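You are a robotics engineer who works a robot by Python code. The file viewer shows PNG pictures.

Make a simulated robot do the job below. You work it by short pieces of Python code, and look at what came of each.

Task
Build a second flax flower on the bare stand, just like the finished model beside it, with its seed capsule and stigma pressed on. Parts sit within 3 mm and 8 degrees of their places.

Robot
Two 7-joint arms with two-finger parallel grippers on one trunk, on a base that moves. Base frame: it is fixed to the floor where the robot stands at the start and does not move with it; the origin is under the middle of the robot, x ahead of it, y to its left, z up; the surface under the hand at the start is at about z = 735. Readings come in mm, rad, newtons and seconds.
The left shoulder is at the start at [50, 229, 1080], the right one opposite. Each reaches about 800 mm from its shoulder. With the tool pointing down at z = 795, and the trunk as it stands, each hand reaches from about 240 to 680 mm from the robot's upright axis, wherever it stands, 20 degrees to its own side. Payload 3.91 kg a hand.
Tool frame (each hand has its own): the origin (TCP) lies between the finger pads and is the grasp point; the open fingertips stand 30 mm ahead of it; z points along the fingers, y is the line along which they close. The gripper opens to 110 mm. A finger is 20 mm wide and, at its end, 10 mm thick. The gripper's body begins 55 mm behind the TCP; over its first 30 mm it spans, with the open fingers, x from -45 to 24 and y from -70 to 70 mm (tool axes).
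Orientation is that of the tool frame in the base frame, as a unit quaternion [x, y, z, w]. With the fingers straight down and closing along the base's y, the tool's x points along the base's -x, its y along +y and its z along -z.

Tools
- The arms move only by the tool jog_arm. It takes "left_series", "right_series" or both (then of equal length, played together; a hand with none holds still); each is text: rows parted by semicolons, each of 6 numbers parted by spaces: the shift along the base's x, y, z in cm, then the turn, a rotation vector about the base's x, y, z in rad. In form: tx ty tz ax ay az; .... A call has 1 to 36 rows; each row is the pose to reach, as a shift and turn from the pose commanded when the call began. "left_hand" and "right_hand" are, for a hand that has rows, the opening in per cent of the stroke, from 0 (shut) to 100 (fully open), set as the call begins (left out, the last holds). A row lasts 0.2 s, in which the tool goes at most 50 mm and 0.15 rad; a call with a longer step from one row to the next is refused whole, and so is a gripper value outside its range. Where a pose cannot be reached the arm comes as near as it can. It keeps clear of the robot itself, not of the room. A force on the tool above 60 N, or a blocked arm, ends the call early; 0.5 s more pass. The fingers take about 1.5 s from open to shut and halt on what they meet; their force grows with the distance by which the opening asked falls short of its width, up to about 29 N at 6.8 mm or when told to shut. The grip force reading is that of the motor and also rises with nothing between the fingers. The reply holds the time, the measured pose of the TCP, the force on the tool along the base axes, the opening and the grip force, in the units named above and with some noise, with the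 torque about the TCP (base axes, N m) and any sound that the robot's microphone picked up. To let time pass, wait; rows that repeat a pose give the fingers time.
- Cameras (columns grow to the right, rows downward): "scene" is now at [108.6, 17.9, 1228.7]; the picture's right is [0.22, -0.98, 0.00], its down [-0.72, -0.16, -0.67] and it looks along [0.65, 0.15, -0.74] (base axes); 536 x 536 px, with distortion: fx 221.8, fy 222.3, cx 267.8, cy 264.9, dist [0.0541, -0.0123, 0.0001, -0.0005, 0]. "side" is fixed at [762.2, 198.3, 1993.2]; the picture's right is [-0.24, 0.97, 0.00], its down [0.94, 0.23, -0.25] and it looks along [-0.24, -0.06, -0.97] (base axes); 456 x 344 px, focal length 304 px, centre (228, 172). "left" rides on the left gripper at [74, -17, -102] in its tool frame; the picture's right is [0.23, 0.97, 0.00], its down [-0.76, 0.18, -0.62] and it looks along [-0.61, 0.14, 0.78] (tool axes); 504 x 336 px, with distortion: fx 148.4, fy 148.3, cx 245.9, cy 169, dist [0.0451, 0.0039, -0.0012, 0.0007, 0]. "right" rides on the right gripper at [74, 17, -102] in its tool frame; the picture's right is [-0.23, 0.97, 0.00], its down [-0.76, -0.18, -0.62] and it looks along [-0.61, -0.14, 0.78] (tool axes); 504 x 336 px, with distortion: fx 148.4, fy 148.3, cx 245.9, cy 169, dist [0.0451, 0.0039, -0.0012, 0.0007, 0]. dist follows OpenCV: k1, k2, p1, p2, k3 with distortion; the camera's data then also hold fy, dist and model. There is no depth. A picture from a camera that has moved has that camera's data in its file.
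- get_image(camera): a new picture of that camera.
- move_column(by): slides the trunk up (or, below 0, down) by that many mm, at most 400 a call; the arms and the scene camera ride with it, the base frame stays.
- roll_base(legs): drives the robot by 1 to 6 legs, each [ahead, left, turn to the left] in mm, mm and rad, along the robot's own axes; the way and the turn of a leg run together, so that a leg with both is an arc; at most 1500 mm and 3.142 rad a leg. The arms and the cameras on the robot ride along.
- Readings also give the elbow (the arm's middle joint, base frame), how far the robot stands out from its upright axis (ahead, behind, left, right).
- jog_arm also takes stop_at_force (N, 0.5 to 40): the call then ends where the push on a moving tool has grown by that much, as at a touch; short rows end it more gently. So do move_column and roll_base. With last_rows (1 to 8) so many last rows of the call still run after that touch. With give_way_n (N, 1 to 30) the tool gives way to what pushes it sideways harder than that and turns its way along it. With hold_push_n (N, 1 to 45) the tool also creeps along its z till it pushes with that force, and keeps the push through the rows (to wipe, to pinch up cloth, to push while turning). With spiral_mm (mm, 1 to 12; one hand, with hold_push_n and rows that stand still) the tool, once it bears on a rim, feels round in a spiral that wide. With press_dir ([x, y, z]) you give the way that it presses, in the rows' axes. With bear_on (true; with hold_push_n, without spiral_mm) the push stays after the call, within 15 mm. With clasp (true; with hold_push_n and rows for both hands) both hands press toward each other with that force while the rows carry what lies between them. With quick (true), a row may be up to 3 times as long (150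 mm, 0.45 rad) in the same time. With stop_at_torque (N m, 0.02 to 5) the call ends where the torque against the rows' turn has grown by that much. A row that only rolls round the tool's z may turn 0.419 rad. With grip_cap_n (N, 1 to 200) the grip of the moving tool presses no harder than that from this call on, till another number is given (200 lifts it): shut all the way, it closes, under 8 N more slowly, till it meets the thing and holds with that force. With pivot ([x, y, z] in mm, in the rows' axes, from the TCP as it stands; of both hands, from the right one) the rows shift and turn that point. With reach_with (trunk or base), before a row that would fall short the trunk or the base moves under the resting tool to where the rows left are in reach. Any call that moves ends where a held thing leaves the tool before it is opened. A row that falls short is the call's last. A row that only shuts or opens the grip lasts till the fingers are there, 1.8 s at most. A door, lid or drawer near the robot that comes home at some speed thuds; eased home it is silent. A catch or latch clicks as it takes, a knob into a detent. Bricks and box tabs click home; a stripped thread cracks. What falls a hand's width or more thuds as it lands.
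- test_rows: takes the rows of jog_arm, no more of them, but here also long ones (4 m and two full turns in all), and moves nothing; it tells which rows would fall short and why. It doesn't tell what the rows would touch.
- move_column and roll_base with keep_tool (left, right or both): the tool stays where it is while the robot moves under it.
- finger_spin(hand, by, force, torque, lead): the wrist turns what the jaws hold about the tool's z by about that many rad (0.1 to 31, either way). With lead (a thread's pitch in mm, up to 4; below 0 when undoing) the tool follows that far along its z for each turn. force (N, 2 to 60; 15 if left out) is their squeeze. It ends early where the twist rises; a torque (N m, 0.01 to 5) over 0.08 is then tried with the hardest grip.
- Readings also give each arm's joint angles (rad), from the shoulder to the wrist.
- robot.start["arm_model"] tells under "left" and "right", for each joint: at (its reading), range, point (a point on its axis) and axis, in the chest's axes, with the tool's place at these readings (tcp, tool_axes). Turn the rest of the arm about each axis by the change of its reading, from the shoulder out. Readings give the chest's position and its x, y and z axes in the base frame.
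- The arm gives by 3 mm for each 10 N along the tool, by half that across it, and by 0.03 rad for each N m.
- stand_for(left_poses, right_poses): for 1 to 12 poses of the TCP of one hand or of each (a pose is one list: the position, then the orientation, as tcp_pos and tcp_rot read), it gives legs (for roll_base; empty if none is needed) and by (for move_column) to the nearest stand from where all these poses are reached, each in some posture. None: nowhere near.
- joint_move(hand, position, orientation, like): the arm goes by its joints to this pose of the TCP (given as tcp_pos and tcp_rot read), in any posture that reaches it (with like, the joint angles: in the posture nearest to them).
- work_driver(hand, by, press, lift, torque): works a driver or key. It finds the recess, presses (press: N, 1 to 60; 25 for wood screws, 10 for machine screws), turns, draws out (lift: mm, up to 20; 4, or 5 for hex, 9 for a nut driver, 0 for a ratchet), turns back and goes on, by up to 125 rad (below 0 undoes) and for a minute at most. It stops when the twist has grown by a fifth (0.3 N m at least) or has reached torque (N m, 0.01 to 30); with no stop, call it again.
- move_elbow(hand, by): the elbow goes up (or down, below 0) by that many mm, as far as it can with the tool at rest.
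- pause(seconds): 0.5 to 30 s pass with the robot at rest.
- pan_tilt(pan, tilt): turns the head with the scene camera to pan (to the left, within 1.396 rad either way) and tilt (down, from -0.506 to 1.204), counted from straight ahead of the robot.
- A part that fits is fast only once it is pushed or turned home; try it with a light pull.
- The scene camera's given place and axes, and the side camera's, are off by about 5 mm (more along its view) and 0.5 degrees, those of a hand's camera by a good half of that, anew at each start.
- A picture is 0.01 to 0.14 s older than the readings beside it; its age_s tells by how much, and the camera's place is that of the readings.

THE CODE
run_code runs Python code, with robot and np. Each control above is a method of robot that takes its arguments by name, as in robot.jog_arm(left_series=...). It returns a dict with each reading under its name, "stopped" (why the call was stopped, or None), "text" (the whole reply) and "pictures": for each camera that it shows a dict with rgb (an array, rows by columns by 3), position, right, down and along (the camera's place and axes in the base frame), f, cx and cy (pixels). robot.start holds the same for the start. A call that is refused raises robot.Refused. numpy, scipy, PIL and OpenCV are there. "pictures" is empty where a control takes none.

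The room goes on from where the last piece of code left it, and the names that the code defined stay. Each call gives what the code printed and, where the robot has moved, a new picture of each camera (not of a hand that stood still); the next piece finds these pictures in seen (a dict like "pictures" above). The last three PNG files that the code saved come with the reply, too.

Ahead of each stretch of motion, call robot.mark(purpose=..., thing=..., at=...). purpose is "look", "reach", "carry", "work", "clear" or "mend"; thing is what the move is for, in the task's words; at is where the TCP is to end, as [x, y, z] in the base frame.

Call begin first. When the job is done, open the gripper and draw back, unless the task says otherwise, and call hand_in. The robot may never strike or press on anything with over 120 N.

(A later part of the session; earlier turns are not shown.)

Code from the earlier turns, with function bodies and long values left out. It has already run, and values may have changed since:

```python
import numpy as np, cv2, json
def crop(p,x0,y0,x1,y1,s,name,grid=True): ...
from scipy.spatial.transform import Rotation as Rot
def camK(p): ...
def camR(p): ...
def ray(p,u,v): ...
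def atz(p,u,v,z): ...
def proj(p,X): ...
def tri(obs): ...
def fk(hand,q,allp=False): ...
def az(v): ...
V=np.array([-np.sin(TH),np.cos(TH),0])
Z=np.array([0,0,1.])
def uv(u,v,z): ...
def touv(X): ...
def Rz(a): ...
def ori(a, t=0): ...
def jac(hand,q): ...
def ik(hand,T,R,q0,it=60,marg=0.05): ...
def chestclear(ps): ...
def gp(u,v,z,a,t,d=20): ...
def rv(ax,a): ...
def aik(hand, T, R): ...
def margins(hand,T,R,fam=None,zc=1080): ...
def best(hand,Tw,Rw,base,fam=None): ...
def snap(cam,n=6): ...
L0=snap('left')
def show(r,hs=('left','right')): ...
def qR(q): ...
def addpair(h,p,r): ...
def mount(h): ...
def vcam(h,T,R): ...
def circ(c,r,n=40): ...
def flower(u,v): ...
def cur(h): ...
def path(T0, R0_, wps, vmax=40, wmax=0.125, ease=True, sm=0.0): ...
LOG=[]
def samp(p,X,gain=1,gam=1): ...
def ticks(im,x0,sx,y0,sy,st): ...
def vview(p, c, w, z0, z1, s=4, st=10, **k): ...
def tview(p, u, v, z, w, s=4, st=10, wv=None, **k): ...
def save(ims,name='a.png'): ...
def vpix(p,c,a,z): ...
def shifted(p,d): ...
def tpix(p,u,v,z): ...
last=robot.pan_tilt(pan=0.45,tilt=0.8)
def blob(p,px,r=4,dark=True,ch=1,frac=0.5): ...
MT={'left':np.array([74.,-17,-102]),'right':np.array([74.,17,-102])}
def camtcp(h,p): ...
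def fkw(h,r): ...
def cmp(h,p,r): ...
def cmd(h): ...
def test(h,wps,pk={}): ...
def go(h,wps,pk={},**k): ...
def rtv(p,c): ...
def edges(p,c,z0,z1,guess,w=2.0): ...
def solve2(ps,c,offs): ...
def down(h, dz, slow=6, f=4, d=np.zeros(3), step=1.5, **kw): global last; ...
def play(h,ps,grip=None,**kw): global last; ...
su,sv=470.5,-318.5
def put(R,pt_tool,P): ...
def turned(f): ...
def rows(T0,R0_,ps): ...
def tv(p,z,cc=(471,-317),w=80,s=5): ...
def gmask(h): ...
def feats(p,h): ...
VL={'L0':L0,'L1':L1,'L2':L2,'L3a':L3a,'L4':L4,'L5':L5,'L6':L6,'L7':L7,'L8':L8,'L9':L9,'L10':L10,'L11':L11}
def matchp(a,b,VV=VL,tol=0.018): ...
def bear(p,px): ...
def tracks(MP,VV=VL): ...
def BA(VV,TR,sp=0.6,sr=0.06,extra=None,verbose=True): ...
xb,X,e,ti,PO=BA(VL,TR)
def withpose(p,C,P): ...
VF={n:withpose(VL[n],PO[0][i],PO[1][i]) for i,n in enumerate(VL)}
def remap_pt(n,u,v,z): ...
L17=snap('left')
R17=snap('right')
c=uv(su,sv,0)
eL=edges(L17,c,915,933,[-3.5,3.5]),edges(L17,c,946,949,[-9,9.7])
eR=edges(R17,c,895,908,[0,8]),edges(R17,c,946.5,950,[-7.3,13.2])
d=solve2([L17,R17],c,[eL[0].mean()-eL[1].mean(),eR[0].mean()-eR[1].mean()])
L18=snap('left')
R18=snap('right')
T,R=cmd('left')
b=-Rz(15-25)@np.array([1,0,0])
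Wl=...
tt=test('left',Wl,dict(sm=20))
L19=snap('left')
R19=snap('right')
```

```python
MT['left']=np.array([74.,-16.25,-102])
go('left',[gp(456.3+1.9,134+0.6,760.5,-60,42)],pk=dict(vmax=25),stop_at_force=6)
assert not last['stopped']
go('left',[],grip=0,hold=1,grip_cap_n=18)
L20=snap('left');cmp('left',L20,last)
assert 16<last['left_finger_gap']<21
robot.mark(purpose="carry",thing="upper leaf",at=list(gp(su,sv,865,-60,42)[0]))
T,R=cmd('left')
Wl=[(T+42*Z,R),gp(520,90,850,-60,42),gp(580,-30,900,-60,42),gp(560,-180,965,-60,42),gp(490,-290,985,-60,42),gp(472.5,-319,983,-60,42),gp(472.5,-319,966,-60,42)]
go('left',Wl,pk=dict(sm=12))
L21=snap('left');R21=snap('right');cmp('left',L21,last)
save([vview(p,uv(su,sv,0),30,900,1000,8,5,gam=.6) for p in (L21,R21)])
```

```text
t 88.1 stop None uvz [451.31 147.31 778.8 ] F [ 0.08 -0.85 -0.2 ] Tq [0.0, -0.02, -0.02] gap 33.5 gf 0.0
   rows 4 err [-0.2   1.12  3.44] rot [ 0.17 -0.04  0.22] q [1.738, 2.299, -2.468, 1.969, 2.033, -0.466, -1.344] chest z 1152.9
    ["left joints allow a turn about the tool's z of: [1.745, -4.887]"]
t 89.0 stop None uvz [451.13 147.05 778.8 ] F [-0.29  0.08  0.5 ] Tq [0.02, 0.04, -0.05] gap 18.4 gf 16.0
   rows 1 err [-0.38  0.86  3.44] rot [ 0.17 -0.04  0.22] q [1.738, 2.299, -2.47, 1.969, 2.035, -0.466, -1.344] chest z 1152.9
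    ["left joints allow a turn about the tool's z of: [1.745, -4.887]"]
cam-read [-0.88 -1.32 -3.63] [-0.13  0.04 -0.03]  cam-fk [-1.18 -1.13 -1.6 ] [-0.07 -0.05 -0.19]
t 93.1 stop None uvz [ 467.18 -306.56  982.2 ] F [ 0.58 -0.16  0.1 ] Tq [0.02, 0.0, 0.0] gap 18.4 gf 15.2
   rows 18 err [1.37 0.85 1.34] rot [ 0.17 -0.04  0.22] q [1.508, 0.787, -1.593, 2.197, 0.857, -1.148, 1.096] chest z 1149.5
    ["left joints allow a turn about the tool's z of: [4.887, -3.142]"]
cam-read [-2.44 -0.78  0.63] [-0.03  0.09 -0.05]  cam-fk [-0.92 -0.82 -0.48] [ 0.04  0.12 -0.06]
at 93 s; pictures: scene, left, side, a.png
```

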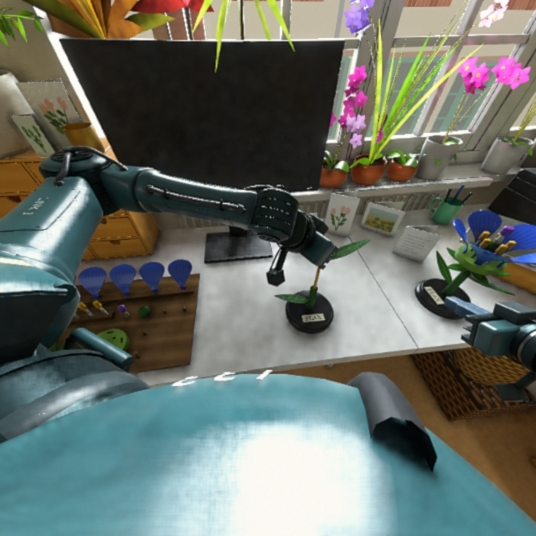

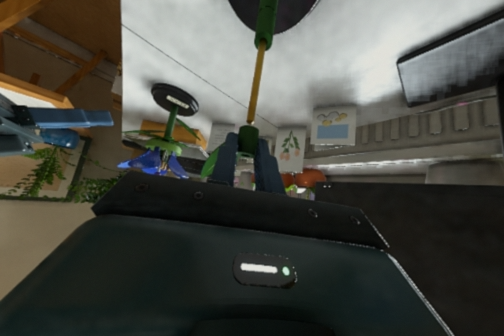

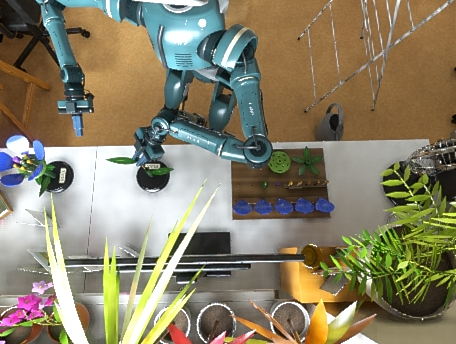

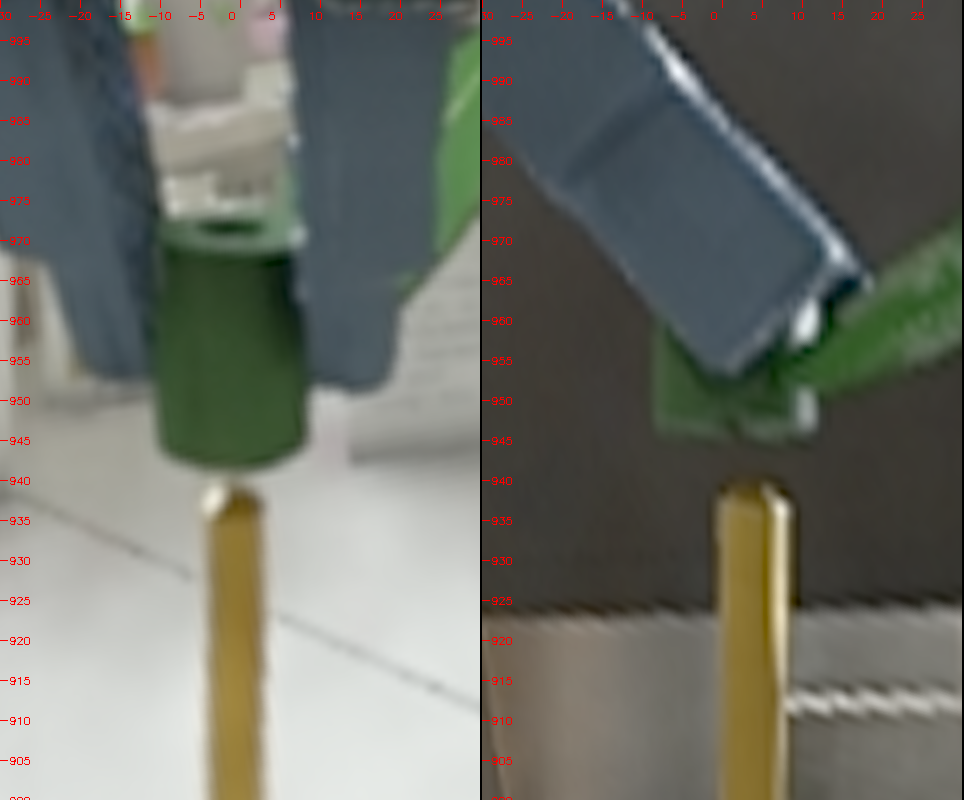

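```python
eL=edges(L21,c,915,933,[-4,3.2]),edges(L21,c,946,949,[-10.5,8.6]);eR=edges(R21,c,895,908,[0,8]),edges(R21,c,947,950,[-8.5,11.7]);print(eL,eR)
d=solve2([L21,R21],c,[eL[0].mean()-eL[1].mean(),eR[0].mean()-eR[1].mean()]);print(touv(d))
T,R=cmd('left')
go('left',[(T+d-1.5*Z,R),(T+d-18*Z,R)],pk=dict(vmax=5),stop_at_force=4)
if not last['stopped']:
    down('left',84,slow=9,f=6)
L22=snap('left');R22=snap('right');S22=snap('scene');D22=snap('side');cmp('left',L22,last)
save([vview(L22,uv(su,sv,0),40,810,910,6,10,gam=.6),vview(R22,uv(su+30,sv-30,0),80,810,950,5,10,gam=.6)]);save([tview(p,su,sv,892,50,3.5,10,wv=130,gam=.7) for p in (D22,)],'b.png')
```

```text
(array([-4.19,  3.12]), array([-10.71,   8.71])) (array([-0.15,  7.73]), array([-8.65, 11.4 ]))
[ 1.09 -2.24  0.  ]
t 94.5 stop None uvz [ 467.1  -309.54  963.  ] F [ 0.28 -0.49 -0.6 ] Tq [0.0, -0.01, 0.02] gap 18.4 gf 14.9
   rows 6 err [0.2  0.11 0.14] rot [0.15 0.01 0.36] q [1.466, 0.778, -1.611, 2.176, 0.805, -1.126, 1.103] chest z 1149.5
    ["left joints allow a turn about the tool's z of: [4.887, -3.142]"]
t 99.0 stop None uvz [ 465.92 -309.33  881.1 ] F [-0.26  0.17  1.1 ] Tq [-0.04, 0.0, -0.02] gap 18.4 gf 15.8
   rows 10 err [-0.98  0.32  2.24] rot [0.15 0.01 0.36] q [1.279, 0.752, -1.693, 2.094, 0.548, -1.021, 1.166]
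cam-read [0.23 0.33 0.22] [-0.01 -0.01 -0.21]  cam-fk [ 0.4   0.16 -0.89] [ 0.06  0.01 -0.  ]
at 99 s; pictures: scene, left, side, a.png, b.png
```

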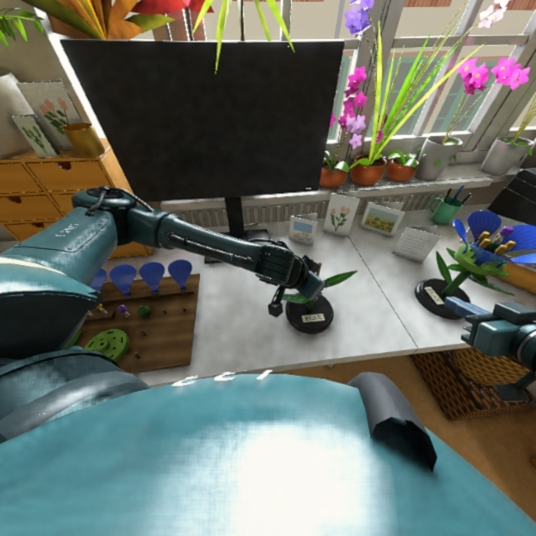

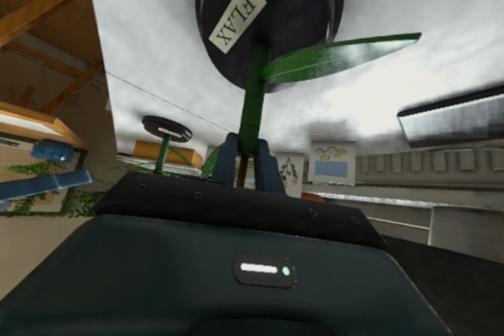

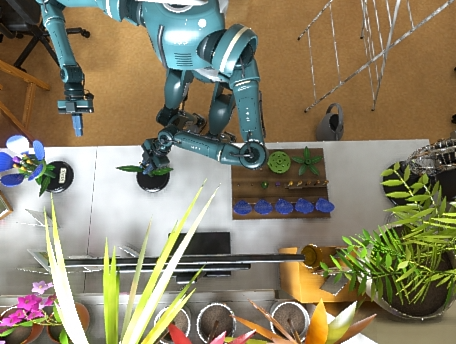

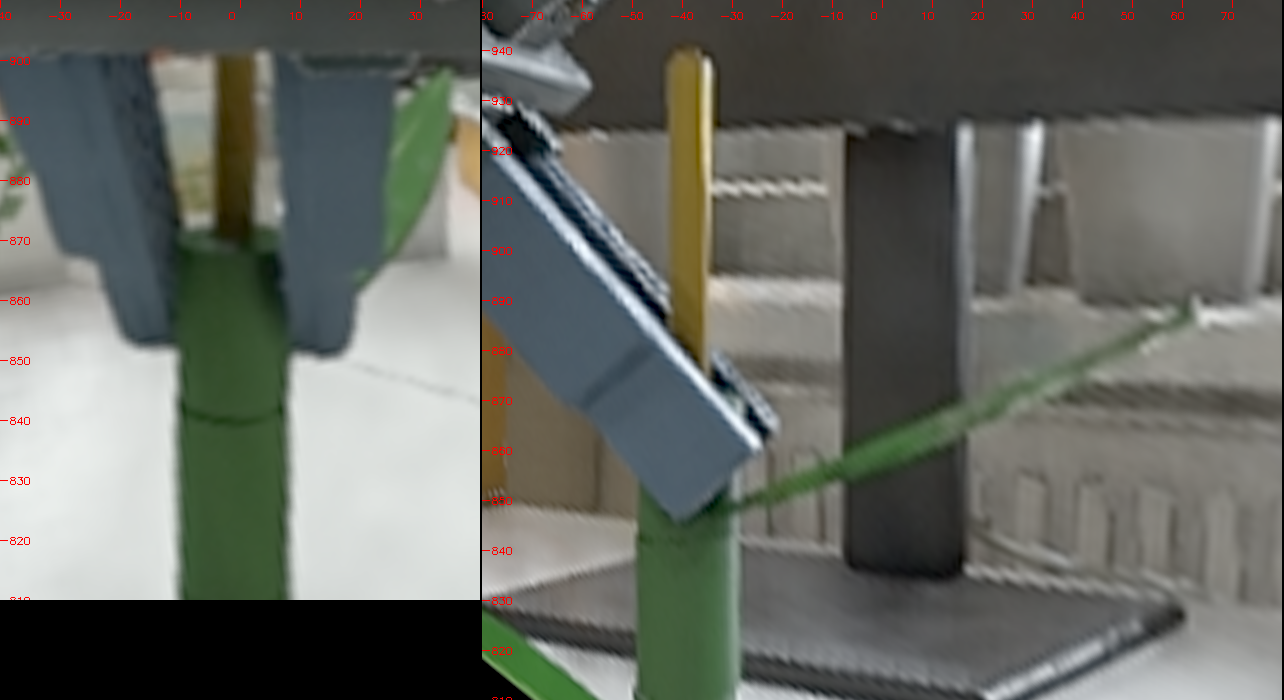

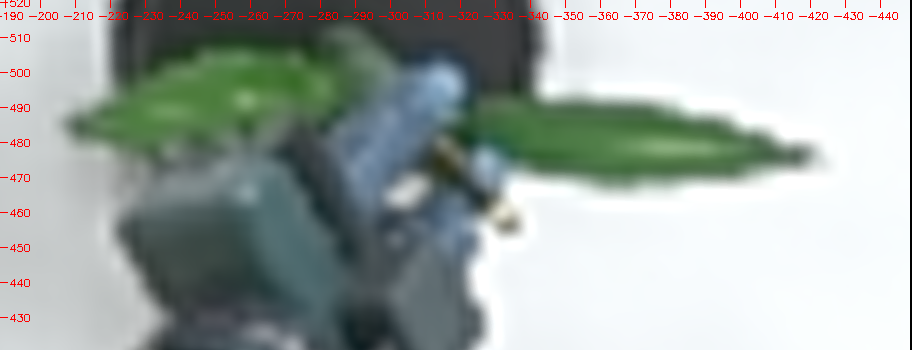

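```python
def vp(u,v,z,a): return uv(u,v,z),ori(a,0)
T,R=cmd('left');b=-Rz(15-60)@np.array([1,0,0])
Wl=[(T+b*40+Z*12,R),(uv(450,-230,925),ori(-60,34)),(uv(500,-40,910),ori(-55,8)),(uv(470,200,880),ori(-50,0)),vp(424.6,335.5,850,-48),vp(424.6,335.5,822,-48)]
tt=test('left',Wl,dict(sm=20));print(tt);assert 'every row' in tt
for w in path(T,R,Wl,sm=20)[:7]: print(touv(w[0]+30*w[1][:,2]),touv(w[0]+w[1]@MT['left']))
robot.mark(purpose="clear",thing="upper leaf",at=list(Wl[0][0]))
go('left',[],grip=36,hold=1)
robot.mark(purpose="reach",thing="calyx",at=list(uv(424.6,335.5,781)))
go('left',Wl,pk=dict(sm=20))
L23=snap('left');R23=snap('right');cmp('left',L23,last)
MC=xb[:6].copy()
def fix(p,r=None,h='left'):
    # corrected camera pose: mount error removed, position averaged with the TCP reading
    r=r or last;C=camR(p).T;Tc,Rc=camtcp(h,p);P=np.array(p['position'])+0.5*(np.array(r[h+'_tcp_pos'])-Tc)
    q=withpose(p,C@Rot.from_rotvec(np.radians(MC[3:6])).as_matrix(),P+C@MC[:3]);q['T']=0.5*(Tc+np.array(r[h+'_tcp_pos']));q['R']=Rc;q['raw']=p;return q
F23=fix(L23)
save([tview(F23,424.6,335.5,763,85,4.5,10,gam=.7),vview(F23,uv(424.6,335.5,0),40,725,800,7,5,gam=.6)]);save(vview(R23,uv(su,sv,0),70,780,950,4,10,gam=.6),'b.png')
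```

```text
every row is in reach
[ 466.86 -309.59  862.61] [ 381.13 -193.6   911.19]
[ 457.55 -277.62  878.37] [ 372.93 -163.57  933.1 ]
[ 459.4  -244.36  896.14] [ 377.68 -135.31  963.91]
[ 466.92 -206.47  895.93] [ 386.96 -104.23  975.41]
[ 475.54 -167.49  891.84] [397.97 -72.88 982.36]
[ 484.08 -128.46  887.96] [409.53 -42.22 988.81]
[492.54 -89.37 884.3 ] [421.64 -12.2  994.67]
t 99.8 stop None uvz [ 467.75 -309.82  879.8 ] F [ 1.01 -0.48 -0.4 ] Tq [0.01, -0.01, 0.0] gap 36.3 gf 0.0
   rows 1 err [ 0.85 -0.17  0.94] rot [0.15 0.01 0.36] q [1.276, 0.752, -1.695, 2.093, 0.545, -1.019, 1.168] chest z 1151.0
    ["left joints allow a turn about the tool's z of: [5.061, -3.142]"]
t 104.3 stop None uvz [424.62 335.95 822.6 ] F [ 0.02 -0.32  0.4 ] Tq [-0.02, 0.0, 0.01] gap 36.3 gf 0.0
   rows 20 err [0.02 0.45 0.6 ] rot [ 0.33 -0.1   0.12] q [1.491, 2.316, -2.032, 1.852, 1.468, -1.054, -0.707] chest z 1154.5
    ["left joints allow a turn about the tool's z of: [2.269, -3.665]"]
cam-read [ 0.56 -0.38  0.15] [-0.06  0.12  0.03]  cam-fk [-0.16  0.5   0.44] [0.04 0.17 0.05]
at 104 s; pictures: scene, left, side, a.png, b.png
```

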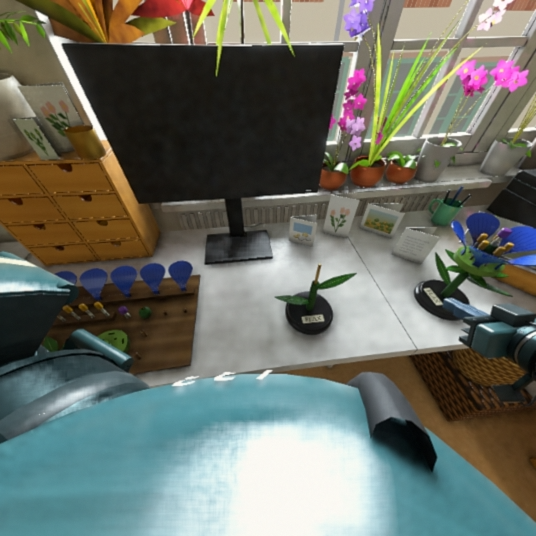

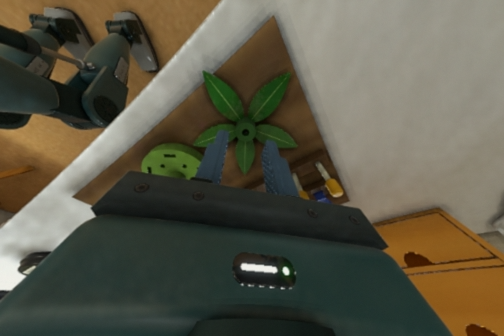

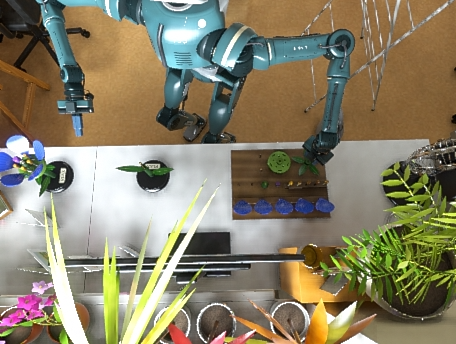

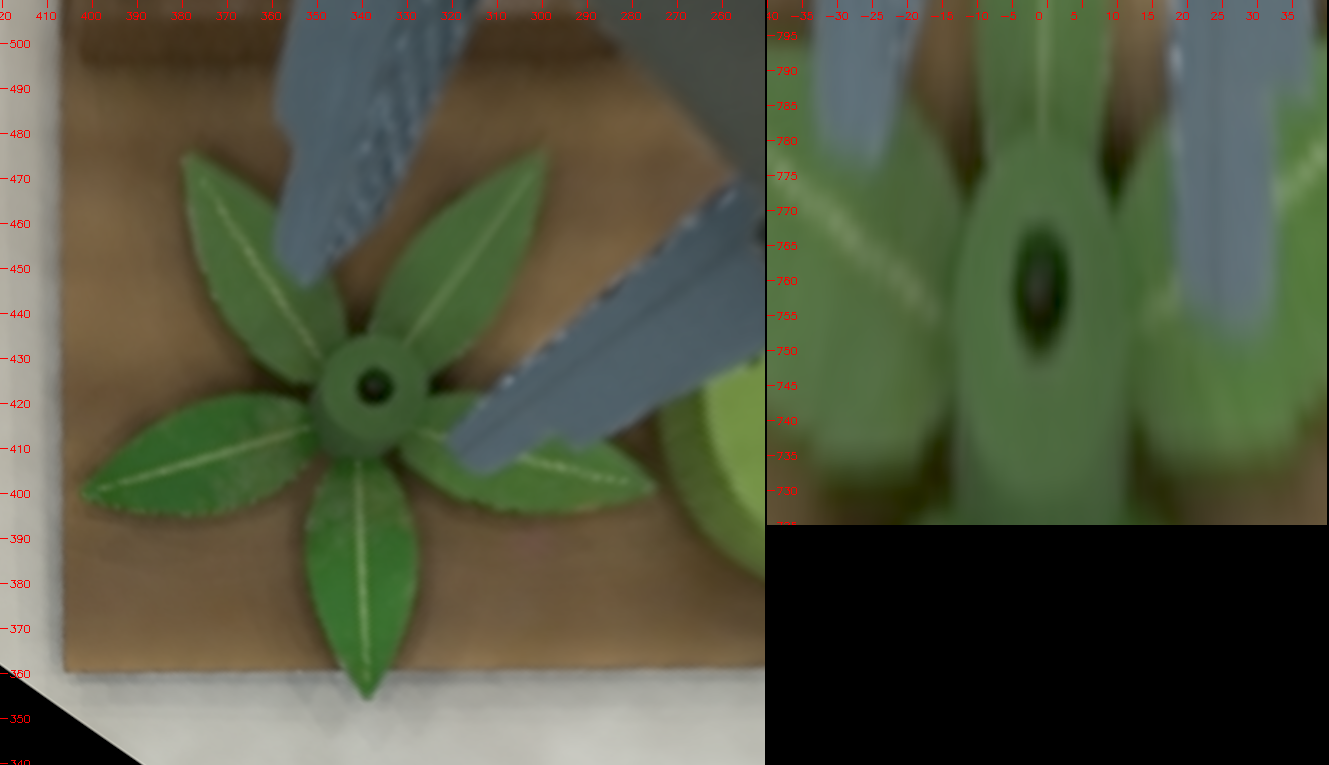

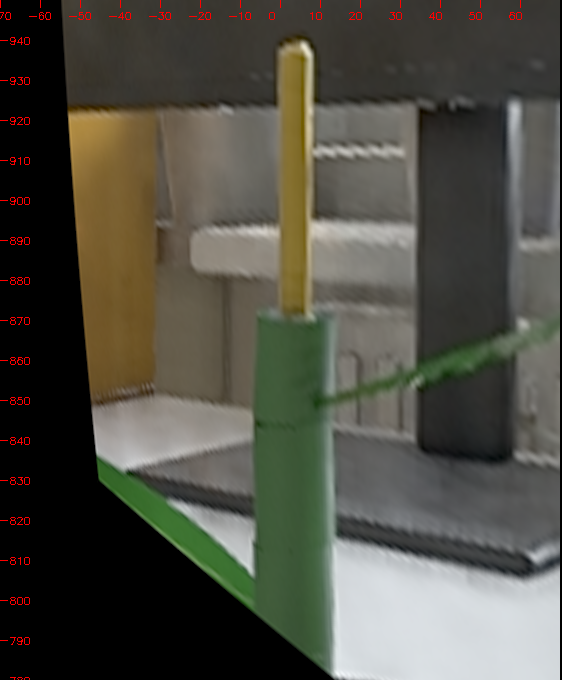

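```python
go('left',[vp(424.5,336.4,782.5,-48)],pk=dict(vmax=20),stop_at_force=4)
assert not last['stopped']
go('left',[],grip=0,hold=1,grip_cap_n=18)
L24=snap('left');F24=fix(L24);cmp('left',L24,last)
save([tview(F24,424.6,335.5,762,85,4.5,10,gam=.7)])
```

```text
t 106.2 stop None uvz [424.59 335.85 782.8 ] F [0.03 0.51 0.2 ] Tq [-0.02, 0.03, -0.02] gap 36.3 gf 0.1
   rows 4 err [ 0.09 -0.55  0.3 ] rot [0.36 0.01 0.23] q [1.534, 2.257, -2.175, 1.784, 1.438, -0.948, -0.691] chest z 1154.5
    ["left joints allow a turn about the tool's z of: [2.269, -3.84]"]
t 107.2 stop None uvz [424.59 335.85 782.9 ] F [ 0.21 -0.37 -0.5 ] Tq [0.03, 0.02, 0.0] gap 22.5 gf 15.7
   rows 1 err [ 0.09 -0.55  0.4 ] rot [0.36 0.01 0.23] q [1.534, 2.257, -2.173, 1.785, 1.438, -0.948, -0.691] chest z 1154.5
    ["left joints allow a turn about the tool's z of: [2.269, -3.84]"]
cam-read [-1.89  0.97  0.62] [-0.12 -0.04 -0.07]  cam-fk [-1.74  0.84 -0.17] [-0.07  0.11 -0.07]
at 107 s; pictures: scene, left, side, a.png
```

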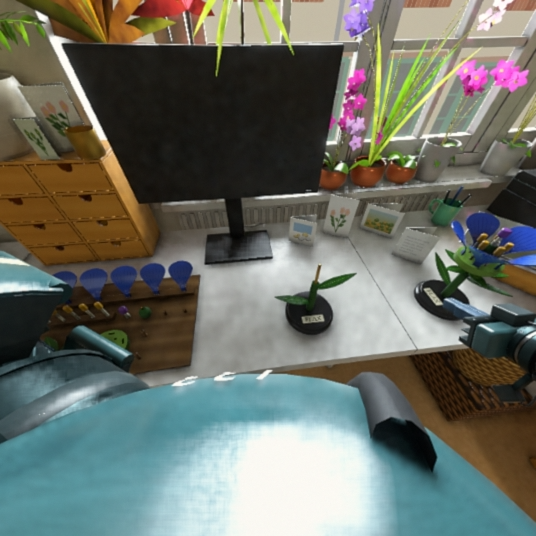

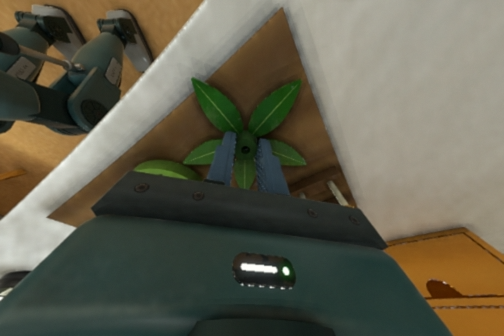

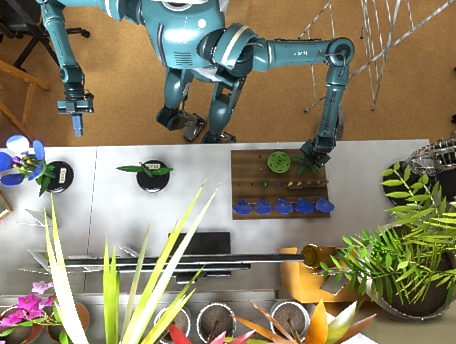

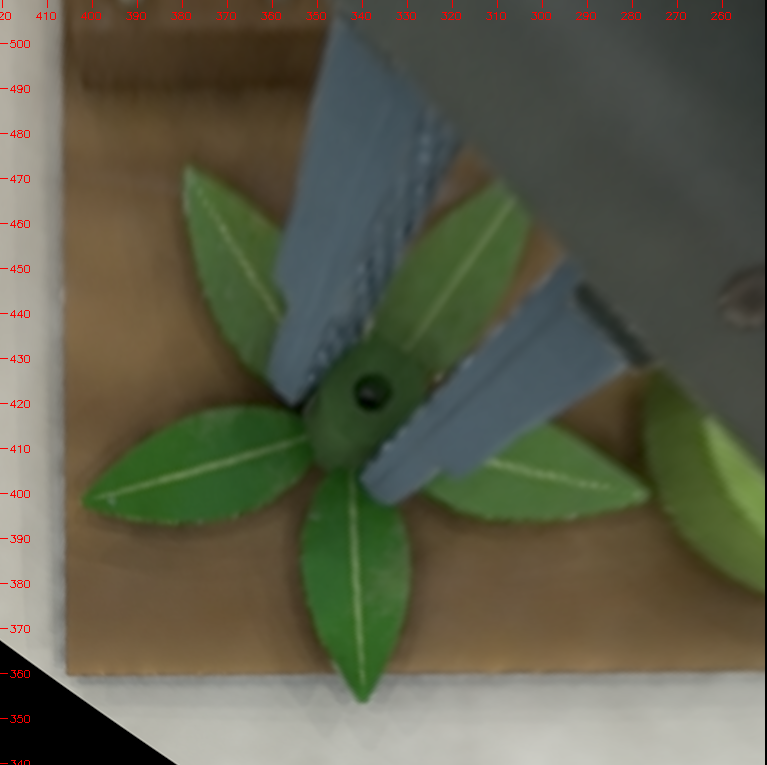

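```python
robot.mark(purpose="carry",thing="calyx",at=list(uv(472,-319,912)))
T,R=cmd('left')
Wl=[(T+50*Z,R),vp(470,200,920,-48),vp(505,20,985,-48.3),vp(490,-240,1005,-48.5),vp(472.5,-319.5,1003,-48.5),vp(472.5,-319.5,987,-48.5)]
go('left',Wl,pk=dict(sm=14))
L25=snap('left');F25=fix(L25);R25=snap('right');cmp('left',L25,last)
save([vview(F25,uv(su,sv,0),30,880,980,8,5,gam=.6),vview(R25,uv(su,sv,0),30,900,1000,8,5,gam=.6)]);crop(L25,180,60,320,200,7,'b.png')
```

```text
t 111.8 stop None uvz [ 472.   -319.45  988.  ] F [ 0.69  0.64 -0.5 ] Tq [0.02, 0.0, 0.0] gap 22.5 gf 15.9
   rows 21 err [-0.5   0.05  1.  ] rot [ 0.47 -0.02  0.26] q [1.552, 0.438, -1.478, 1.6, 1.557, -1.665, 0.895] chest z 1158.6
    ["left joints allow a turn about the tool's z of: [3.84, -2.094]"]
cam-read [-0.24 -0.95  1.14] [-0.02  0.14  0.06]  cam-fk [ 1.08  1.14 -1.16] [-0.04  0.01  0.15]
at 112 s; pictures: scene, left, side, a.png, b.png
```

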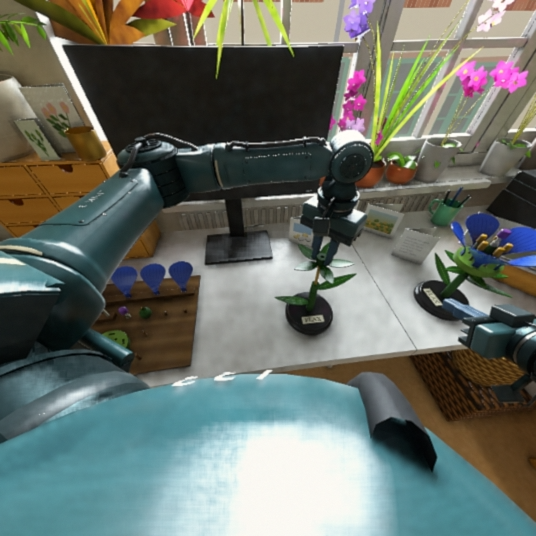

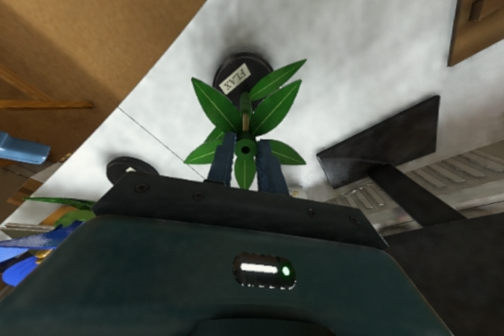

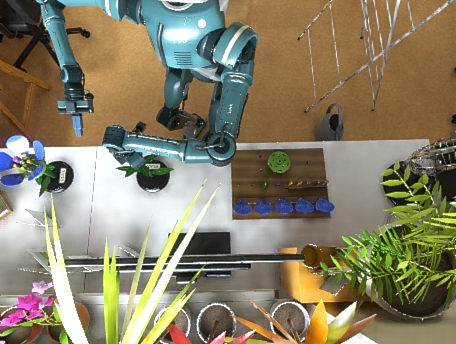

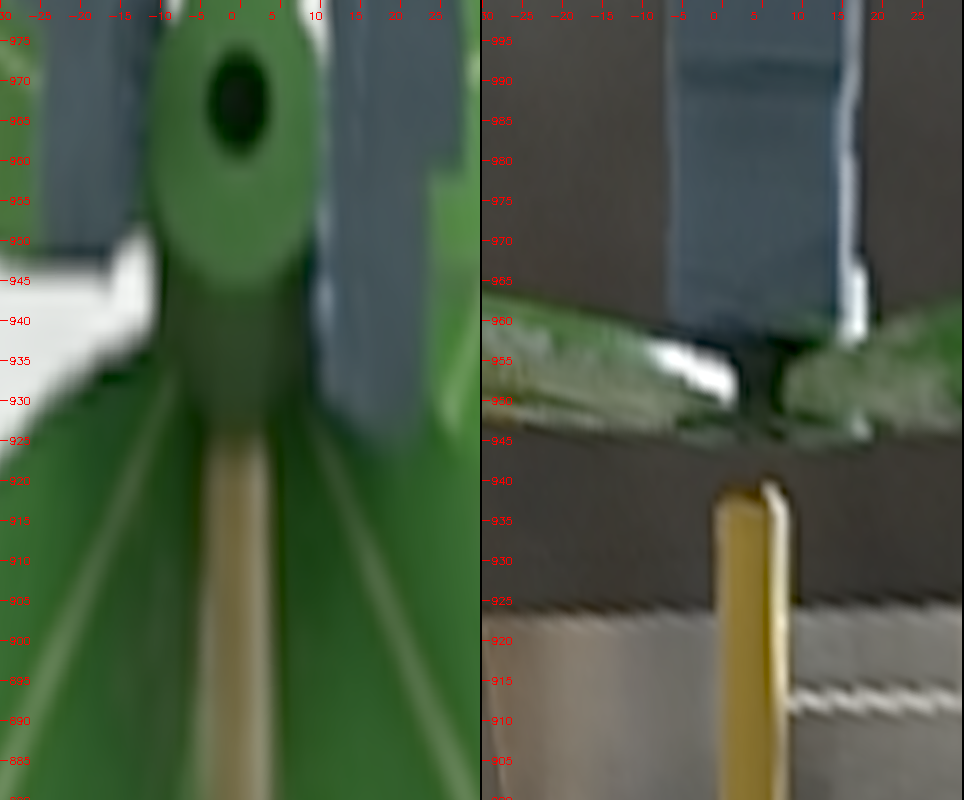

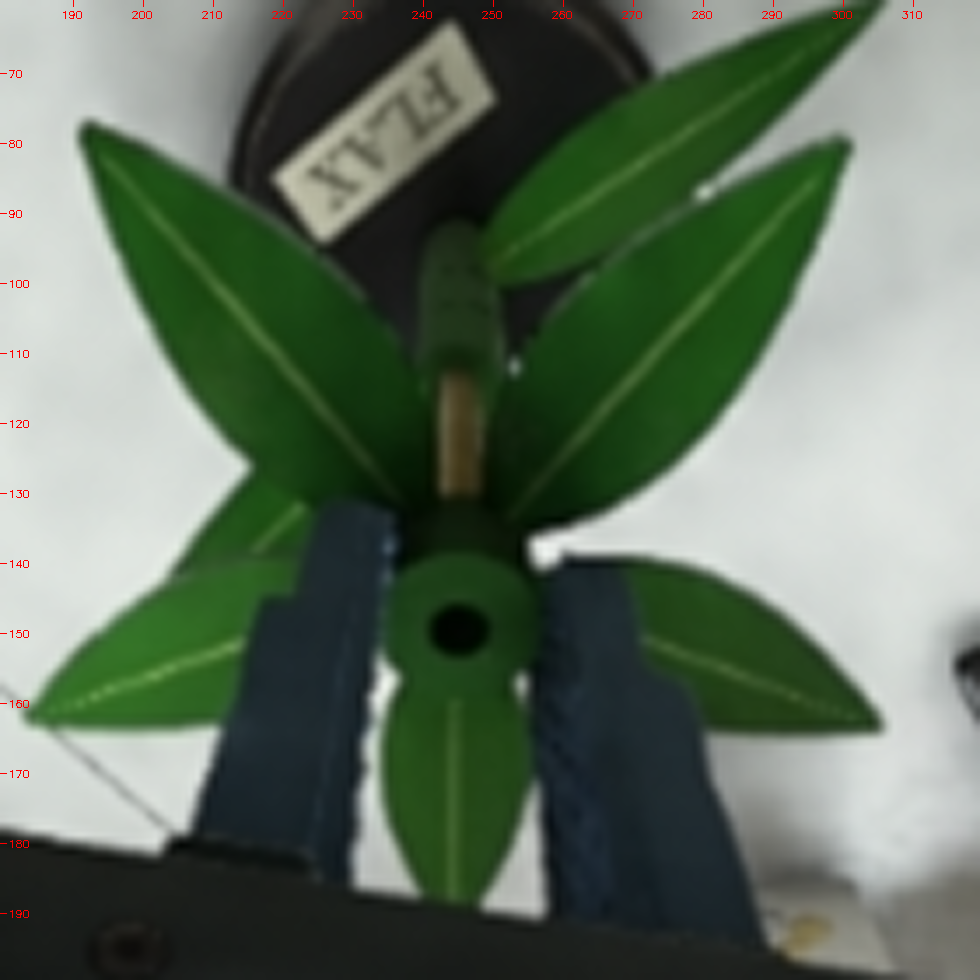

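```python
save([vview(R25,uv(su,sv,0),25,930,970,20,5,gam=.5,gain=1.5)]);save(vview(R25,uv(su,sv,0),90,925,985,7,10,gam=.6),'b.png')
print(edges(R25,c,895,908,[0,8]))
```

```text
[-0.2   7.47]
at 112 s; pictures: a.png, b.png
```

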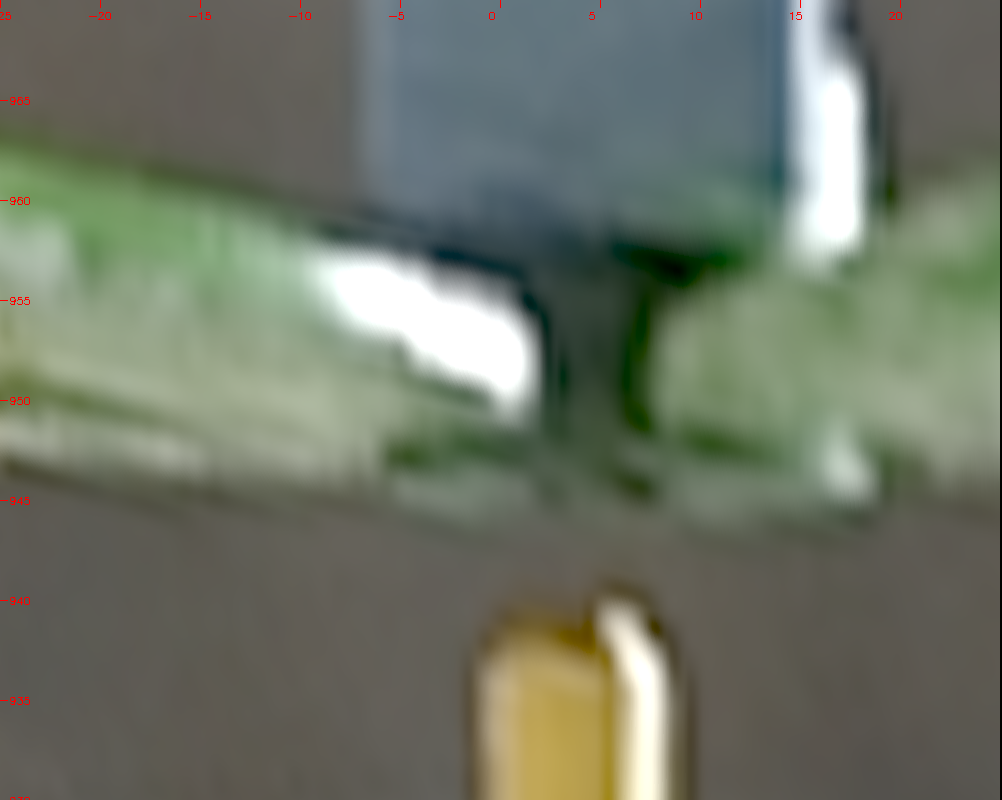

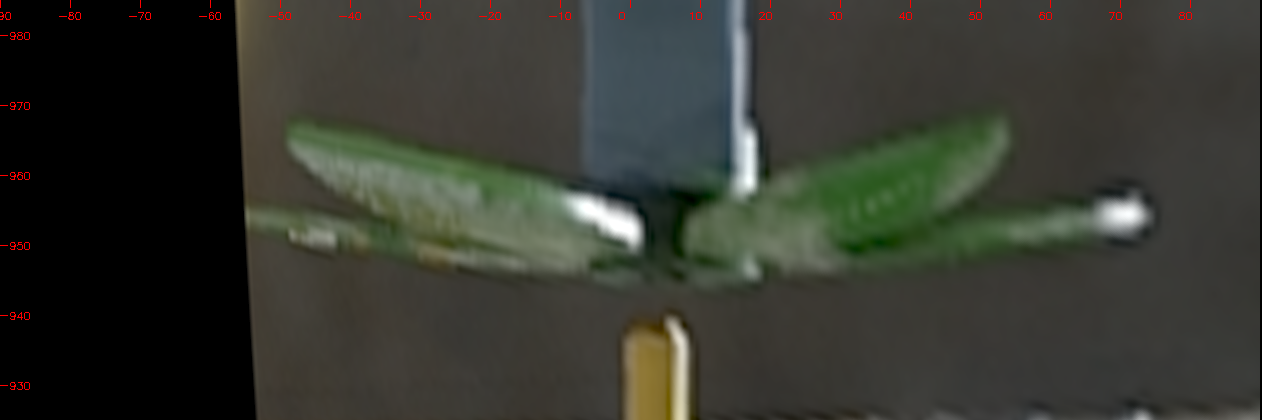

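```python
d=solve2([F25,R25],c,[-0.3,-2.4]);print(touv(d))
T,R=cmd('left')
go('left',[(T+d-1.5*Z,R),(T+d-18*Z,R)],pk=dict(vmax=5),stop_at_force=4)
if not last['stopped']:
    down('left',58,slow=9,f=5)
L26=snap('left');F26=fix(L26);R26=snap('right');cmp('left',L26,last)
save([vview(R26,uv(su,sv,0),55,840,950,7,5,gam=.6),tview(F26,su,sv,884,80,4.5,10,gam=.7)])
```

```text
[-1.79  1.63  0.  ]
t 113.3 stop None uvz [ 469.78 -317.3   970.7 ] F [ 0.73 -1.13  0.9 ] Tq [0.02, -0.01, 0.01] gap 22.5 gf 16.1
   rows 6 err [-0.92  0.57  1.7 ] rot [ 0.47 -0.02  0.26] q [1.52, 0.445, -1.494, 1.616, 1.527, -1.637, 0.902] chest z 1158.6
    ["left joints allow a turn about the tool's z of: [3.84, -2.094]"]
t 116.8 stop None uvz [ 469.91 -316.82  914.  ] F [0.23 0.46 5.1 ] Tq [0.01, 0.06, -0.06] gap 22.5 gf 15.7
   rows 9 err [-0.79  1.05  3.  ] rot [ 0.47 -0.02  0.26] q [1.433, 0.443, -1.559, 1.599, 1.445, -1.536, 0.892]
cam-read [ 1.66 -1.39 -0.22] [-0.02  0.03 -0.04]  cam-fk [ 0.12 -0.84 -0.73] [-0.04 -0.03  0.07]
at 117 s; pictures: scene, left, side, a.png
```

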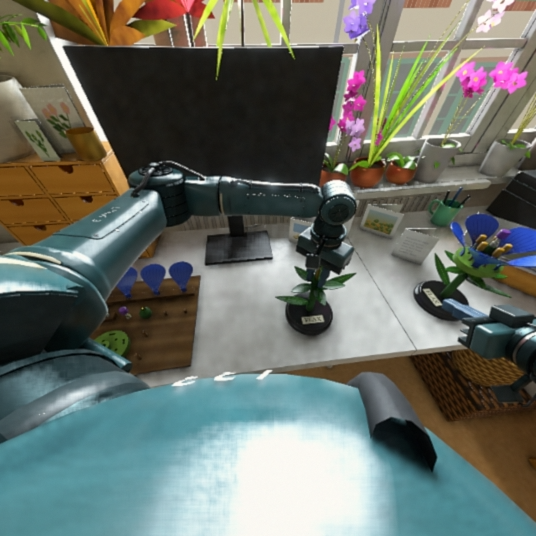

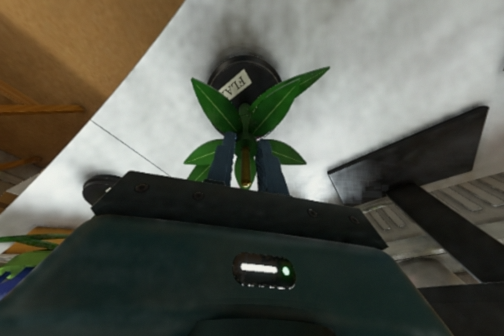

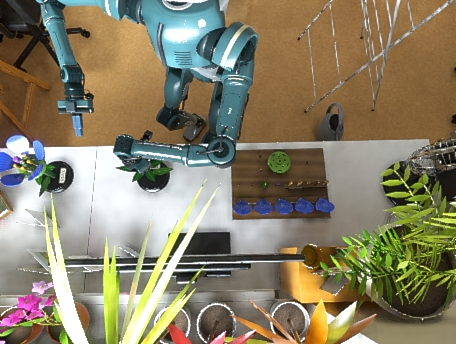

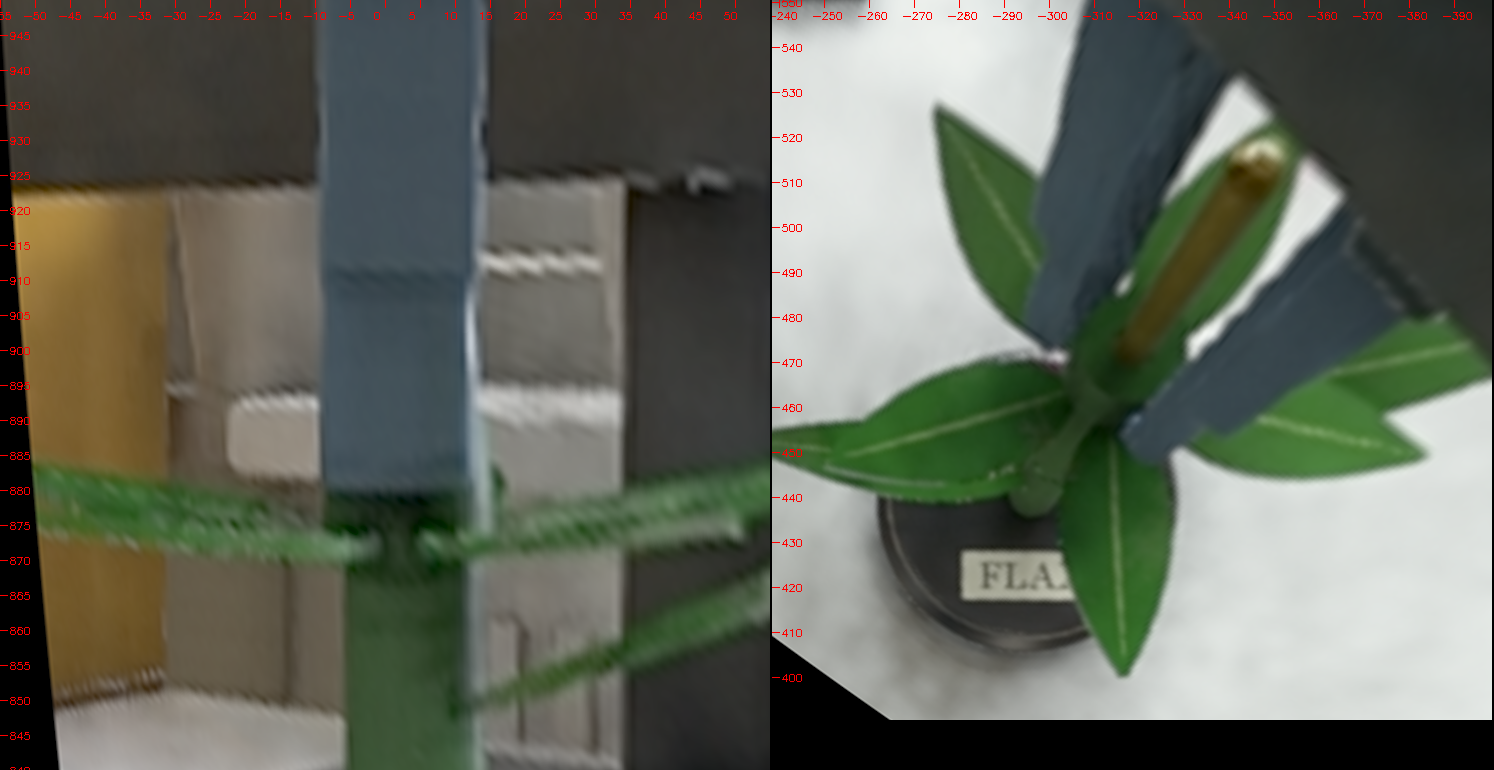

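```python
F19=fix(L19,[l[2] for l in LOG if abs(l[2]['clock']-86.2)<.11][0])
X,e=tri([(F19,*blob(L19,(318,48),14)),(VF['L0'],*blob(L0,(208.5,67.7),3.5))]);print('disc hub top',touv(X),e)
T,R=cmd('left')
du,dv=touv(X)[:2]
Wl=[(np.r_[T[:2],995.],R),vp(490,-220,1005,-48),vp(505,20,950,-48),vp(du,dv,870,-48),vp(du,dv,835,-48)]
robot.mark(purpose="clear",thing="calyx",at=list(Wl[0][0]))
go('left',[],grip=37,hold=1)
robot.mark(purpose="reach",thing="receptacle disc",at=list(uv(du,dv,790)))
go('left',Wl,pk=dict(sm=14))
L27=snap('left');F27=fix(L27);R27=snap('right');cmp('left',L27,last)
save([tview(F27,du,dv,757,55,7,10,gam=.7),vview(F19,uv(du,dv,0),55,735,790,6,5,gam=.6)]);save(vview(R27,uv(su,sv,0),55,840,950,7,5,gam=.6),'b.png')
```

```text
disc hub top [426.3  213.87 772.25] [0.5, 0.5]
t 117.8 stop None uvz [ 469.82 -316.79  914.  ] F [ 0.06  0.61 -0.1 ] Tq [0.01, 0.02, -0.01] gap 37.3 gf 0.0
   rows 1 err [-0.89  1.08  3.  ] rot [ 0.47 -0.02  0.26] q [1.433, 0.443, -1.559, 1.599, 1.445, -1.538, 0.894] chest z 1159.2
    ["left joints allow a turn about the tool's z of: [3.84, -2.094]"]
t 122.1 stop None uvz [428.22 214.17 835.8 ] F [-0.48  0.13  0.5 ] Tq [-0.01, 0.0, 0.0] gap 37.3 gf 0.1
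   rows 19 err [1.92 0.29 0.8 ] rot [ 0.3  -0.21  0.12] q [1.304, 2.155, -1.958, 2.183, 1.312, -0.991, -0.18] chest z 1161.2
    ["left joints allow a turn about the tool's z of: [2.793, -3.316]"]
cam-read [-0.77  0.64  0.37] [0.05 0.11 0.11]  cam-fk [-0.37  1.21 -0.24] [-0.03  0.03  0.12]
at 122 s; pictures: scene, left, side, a.png, b.png
```

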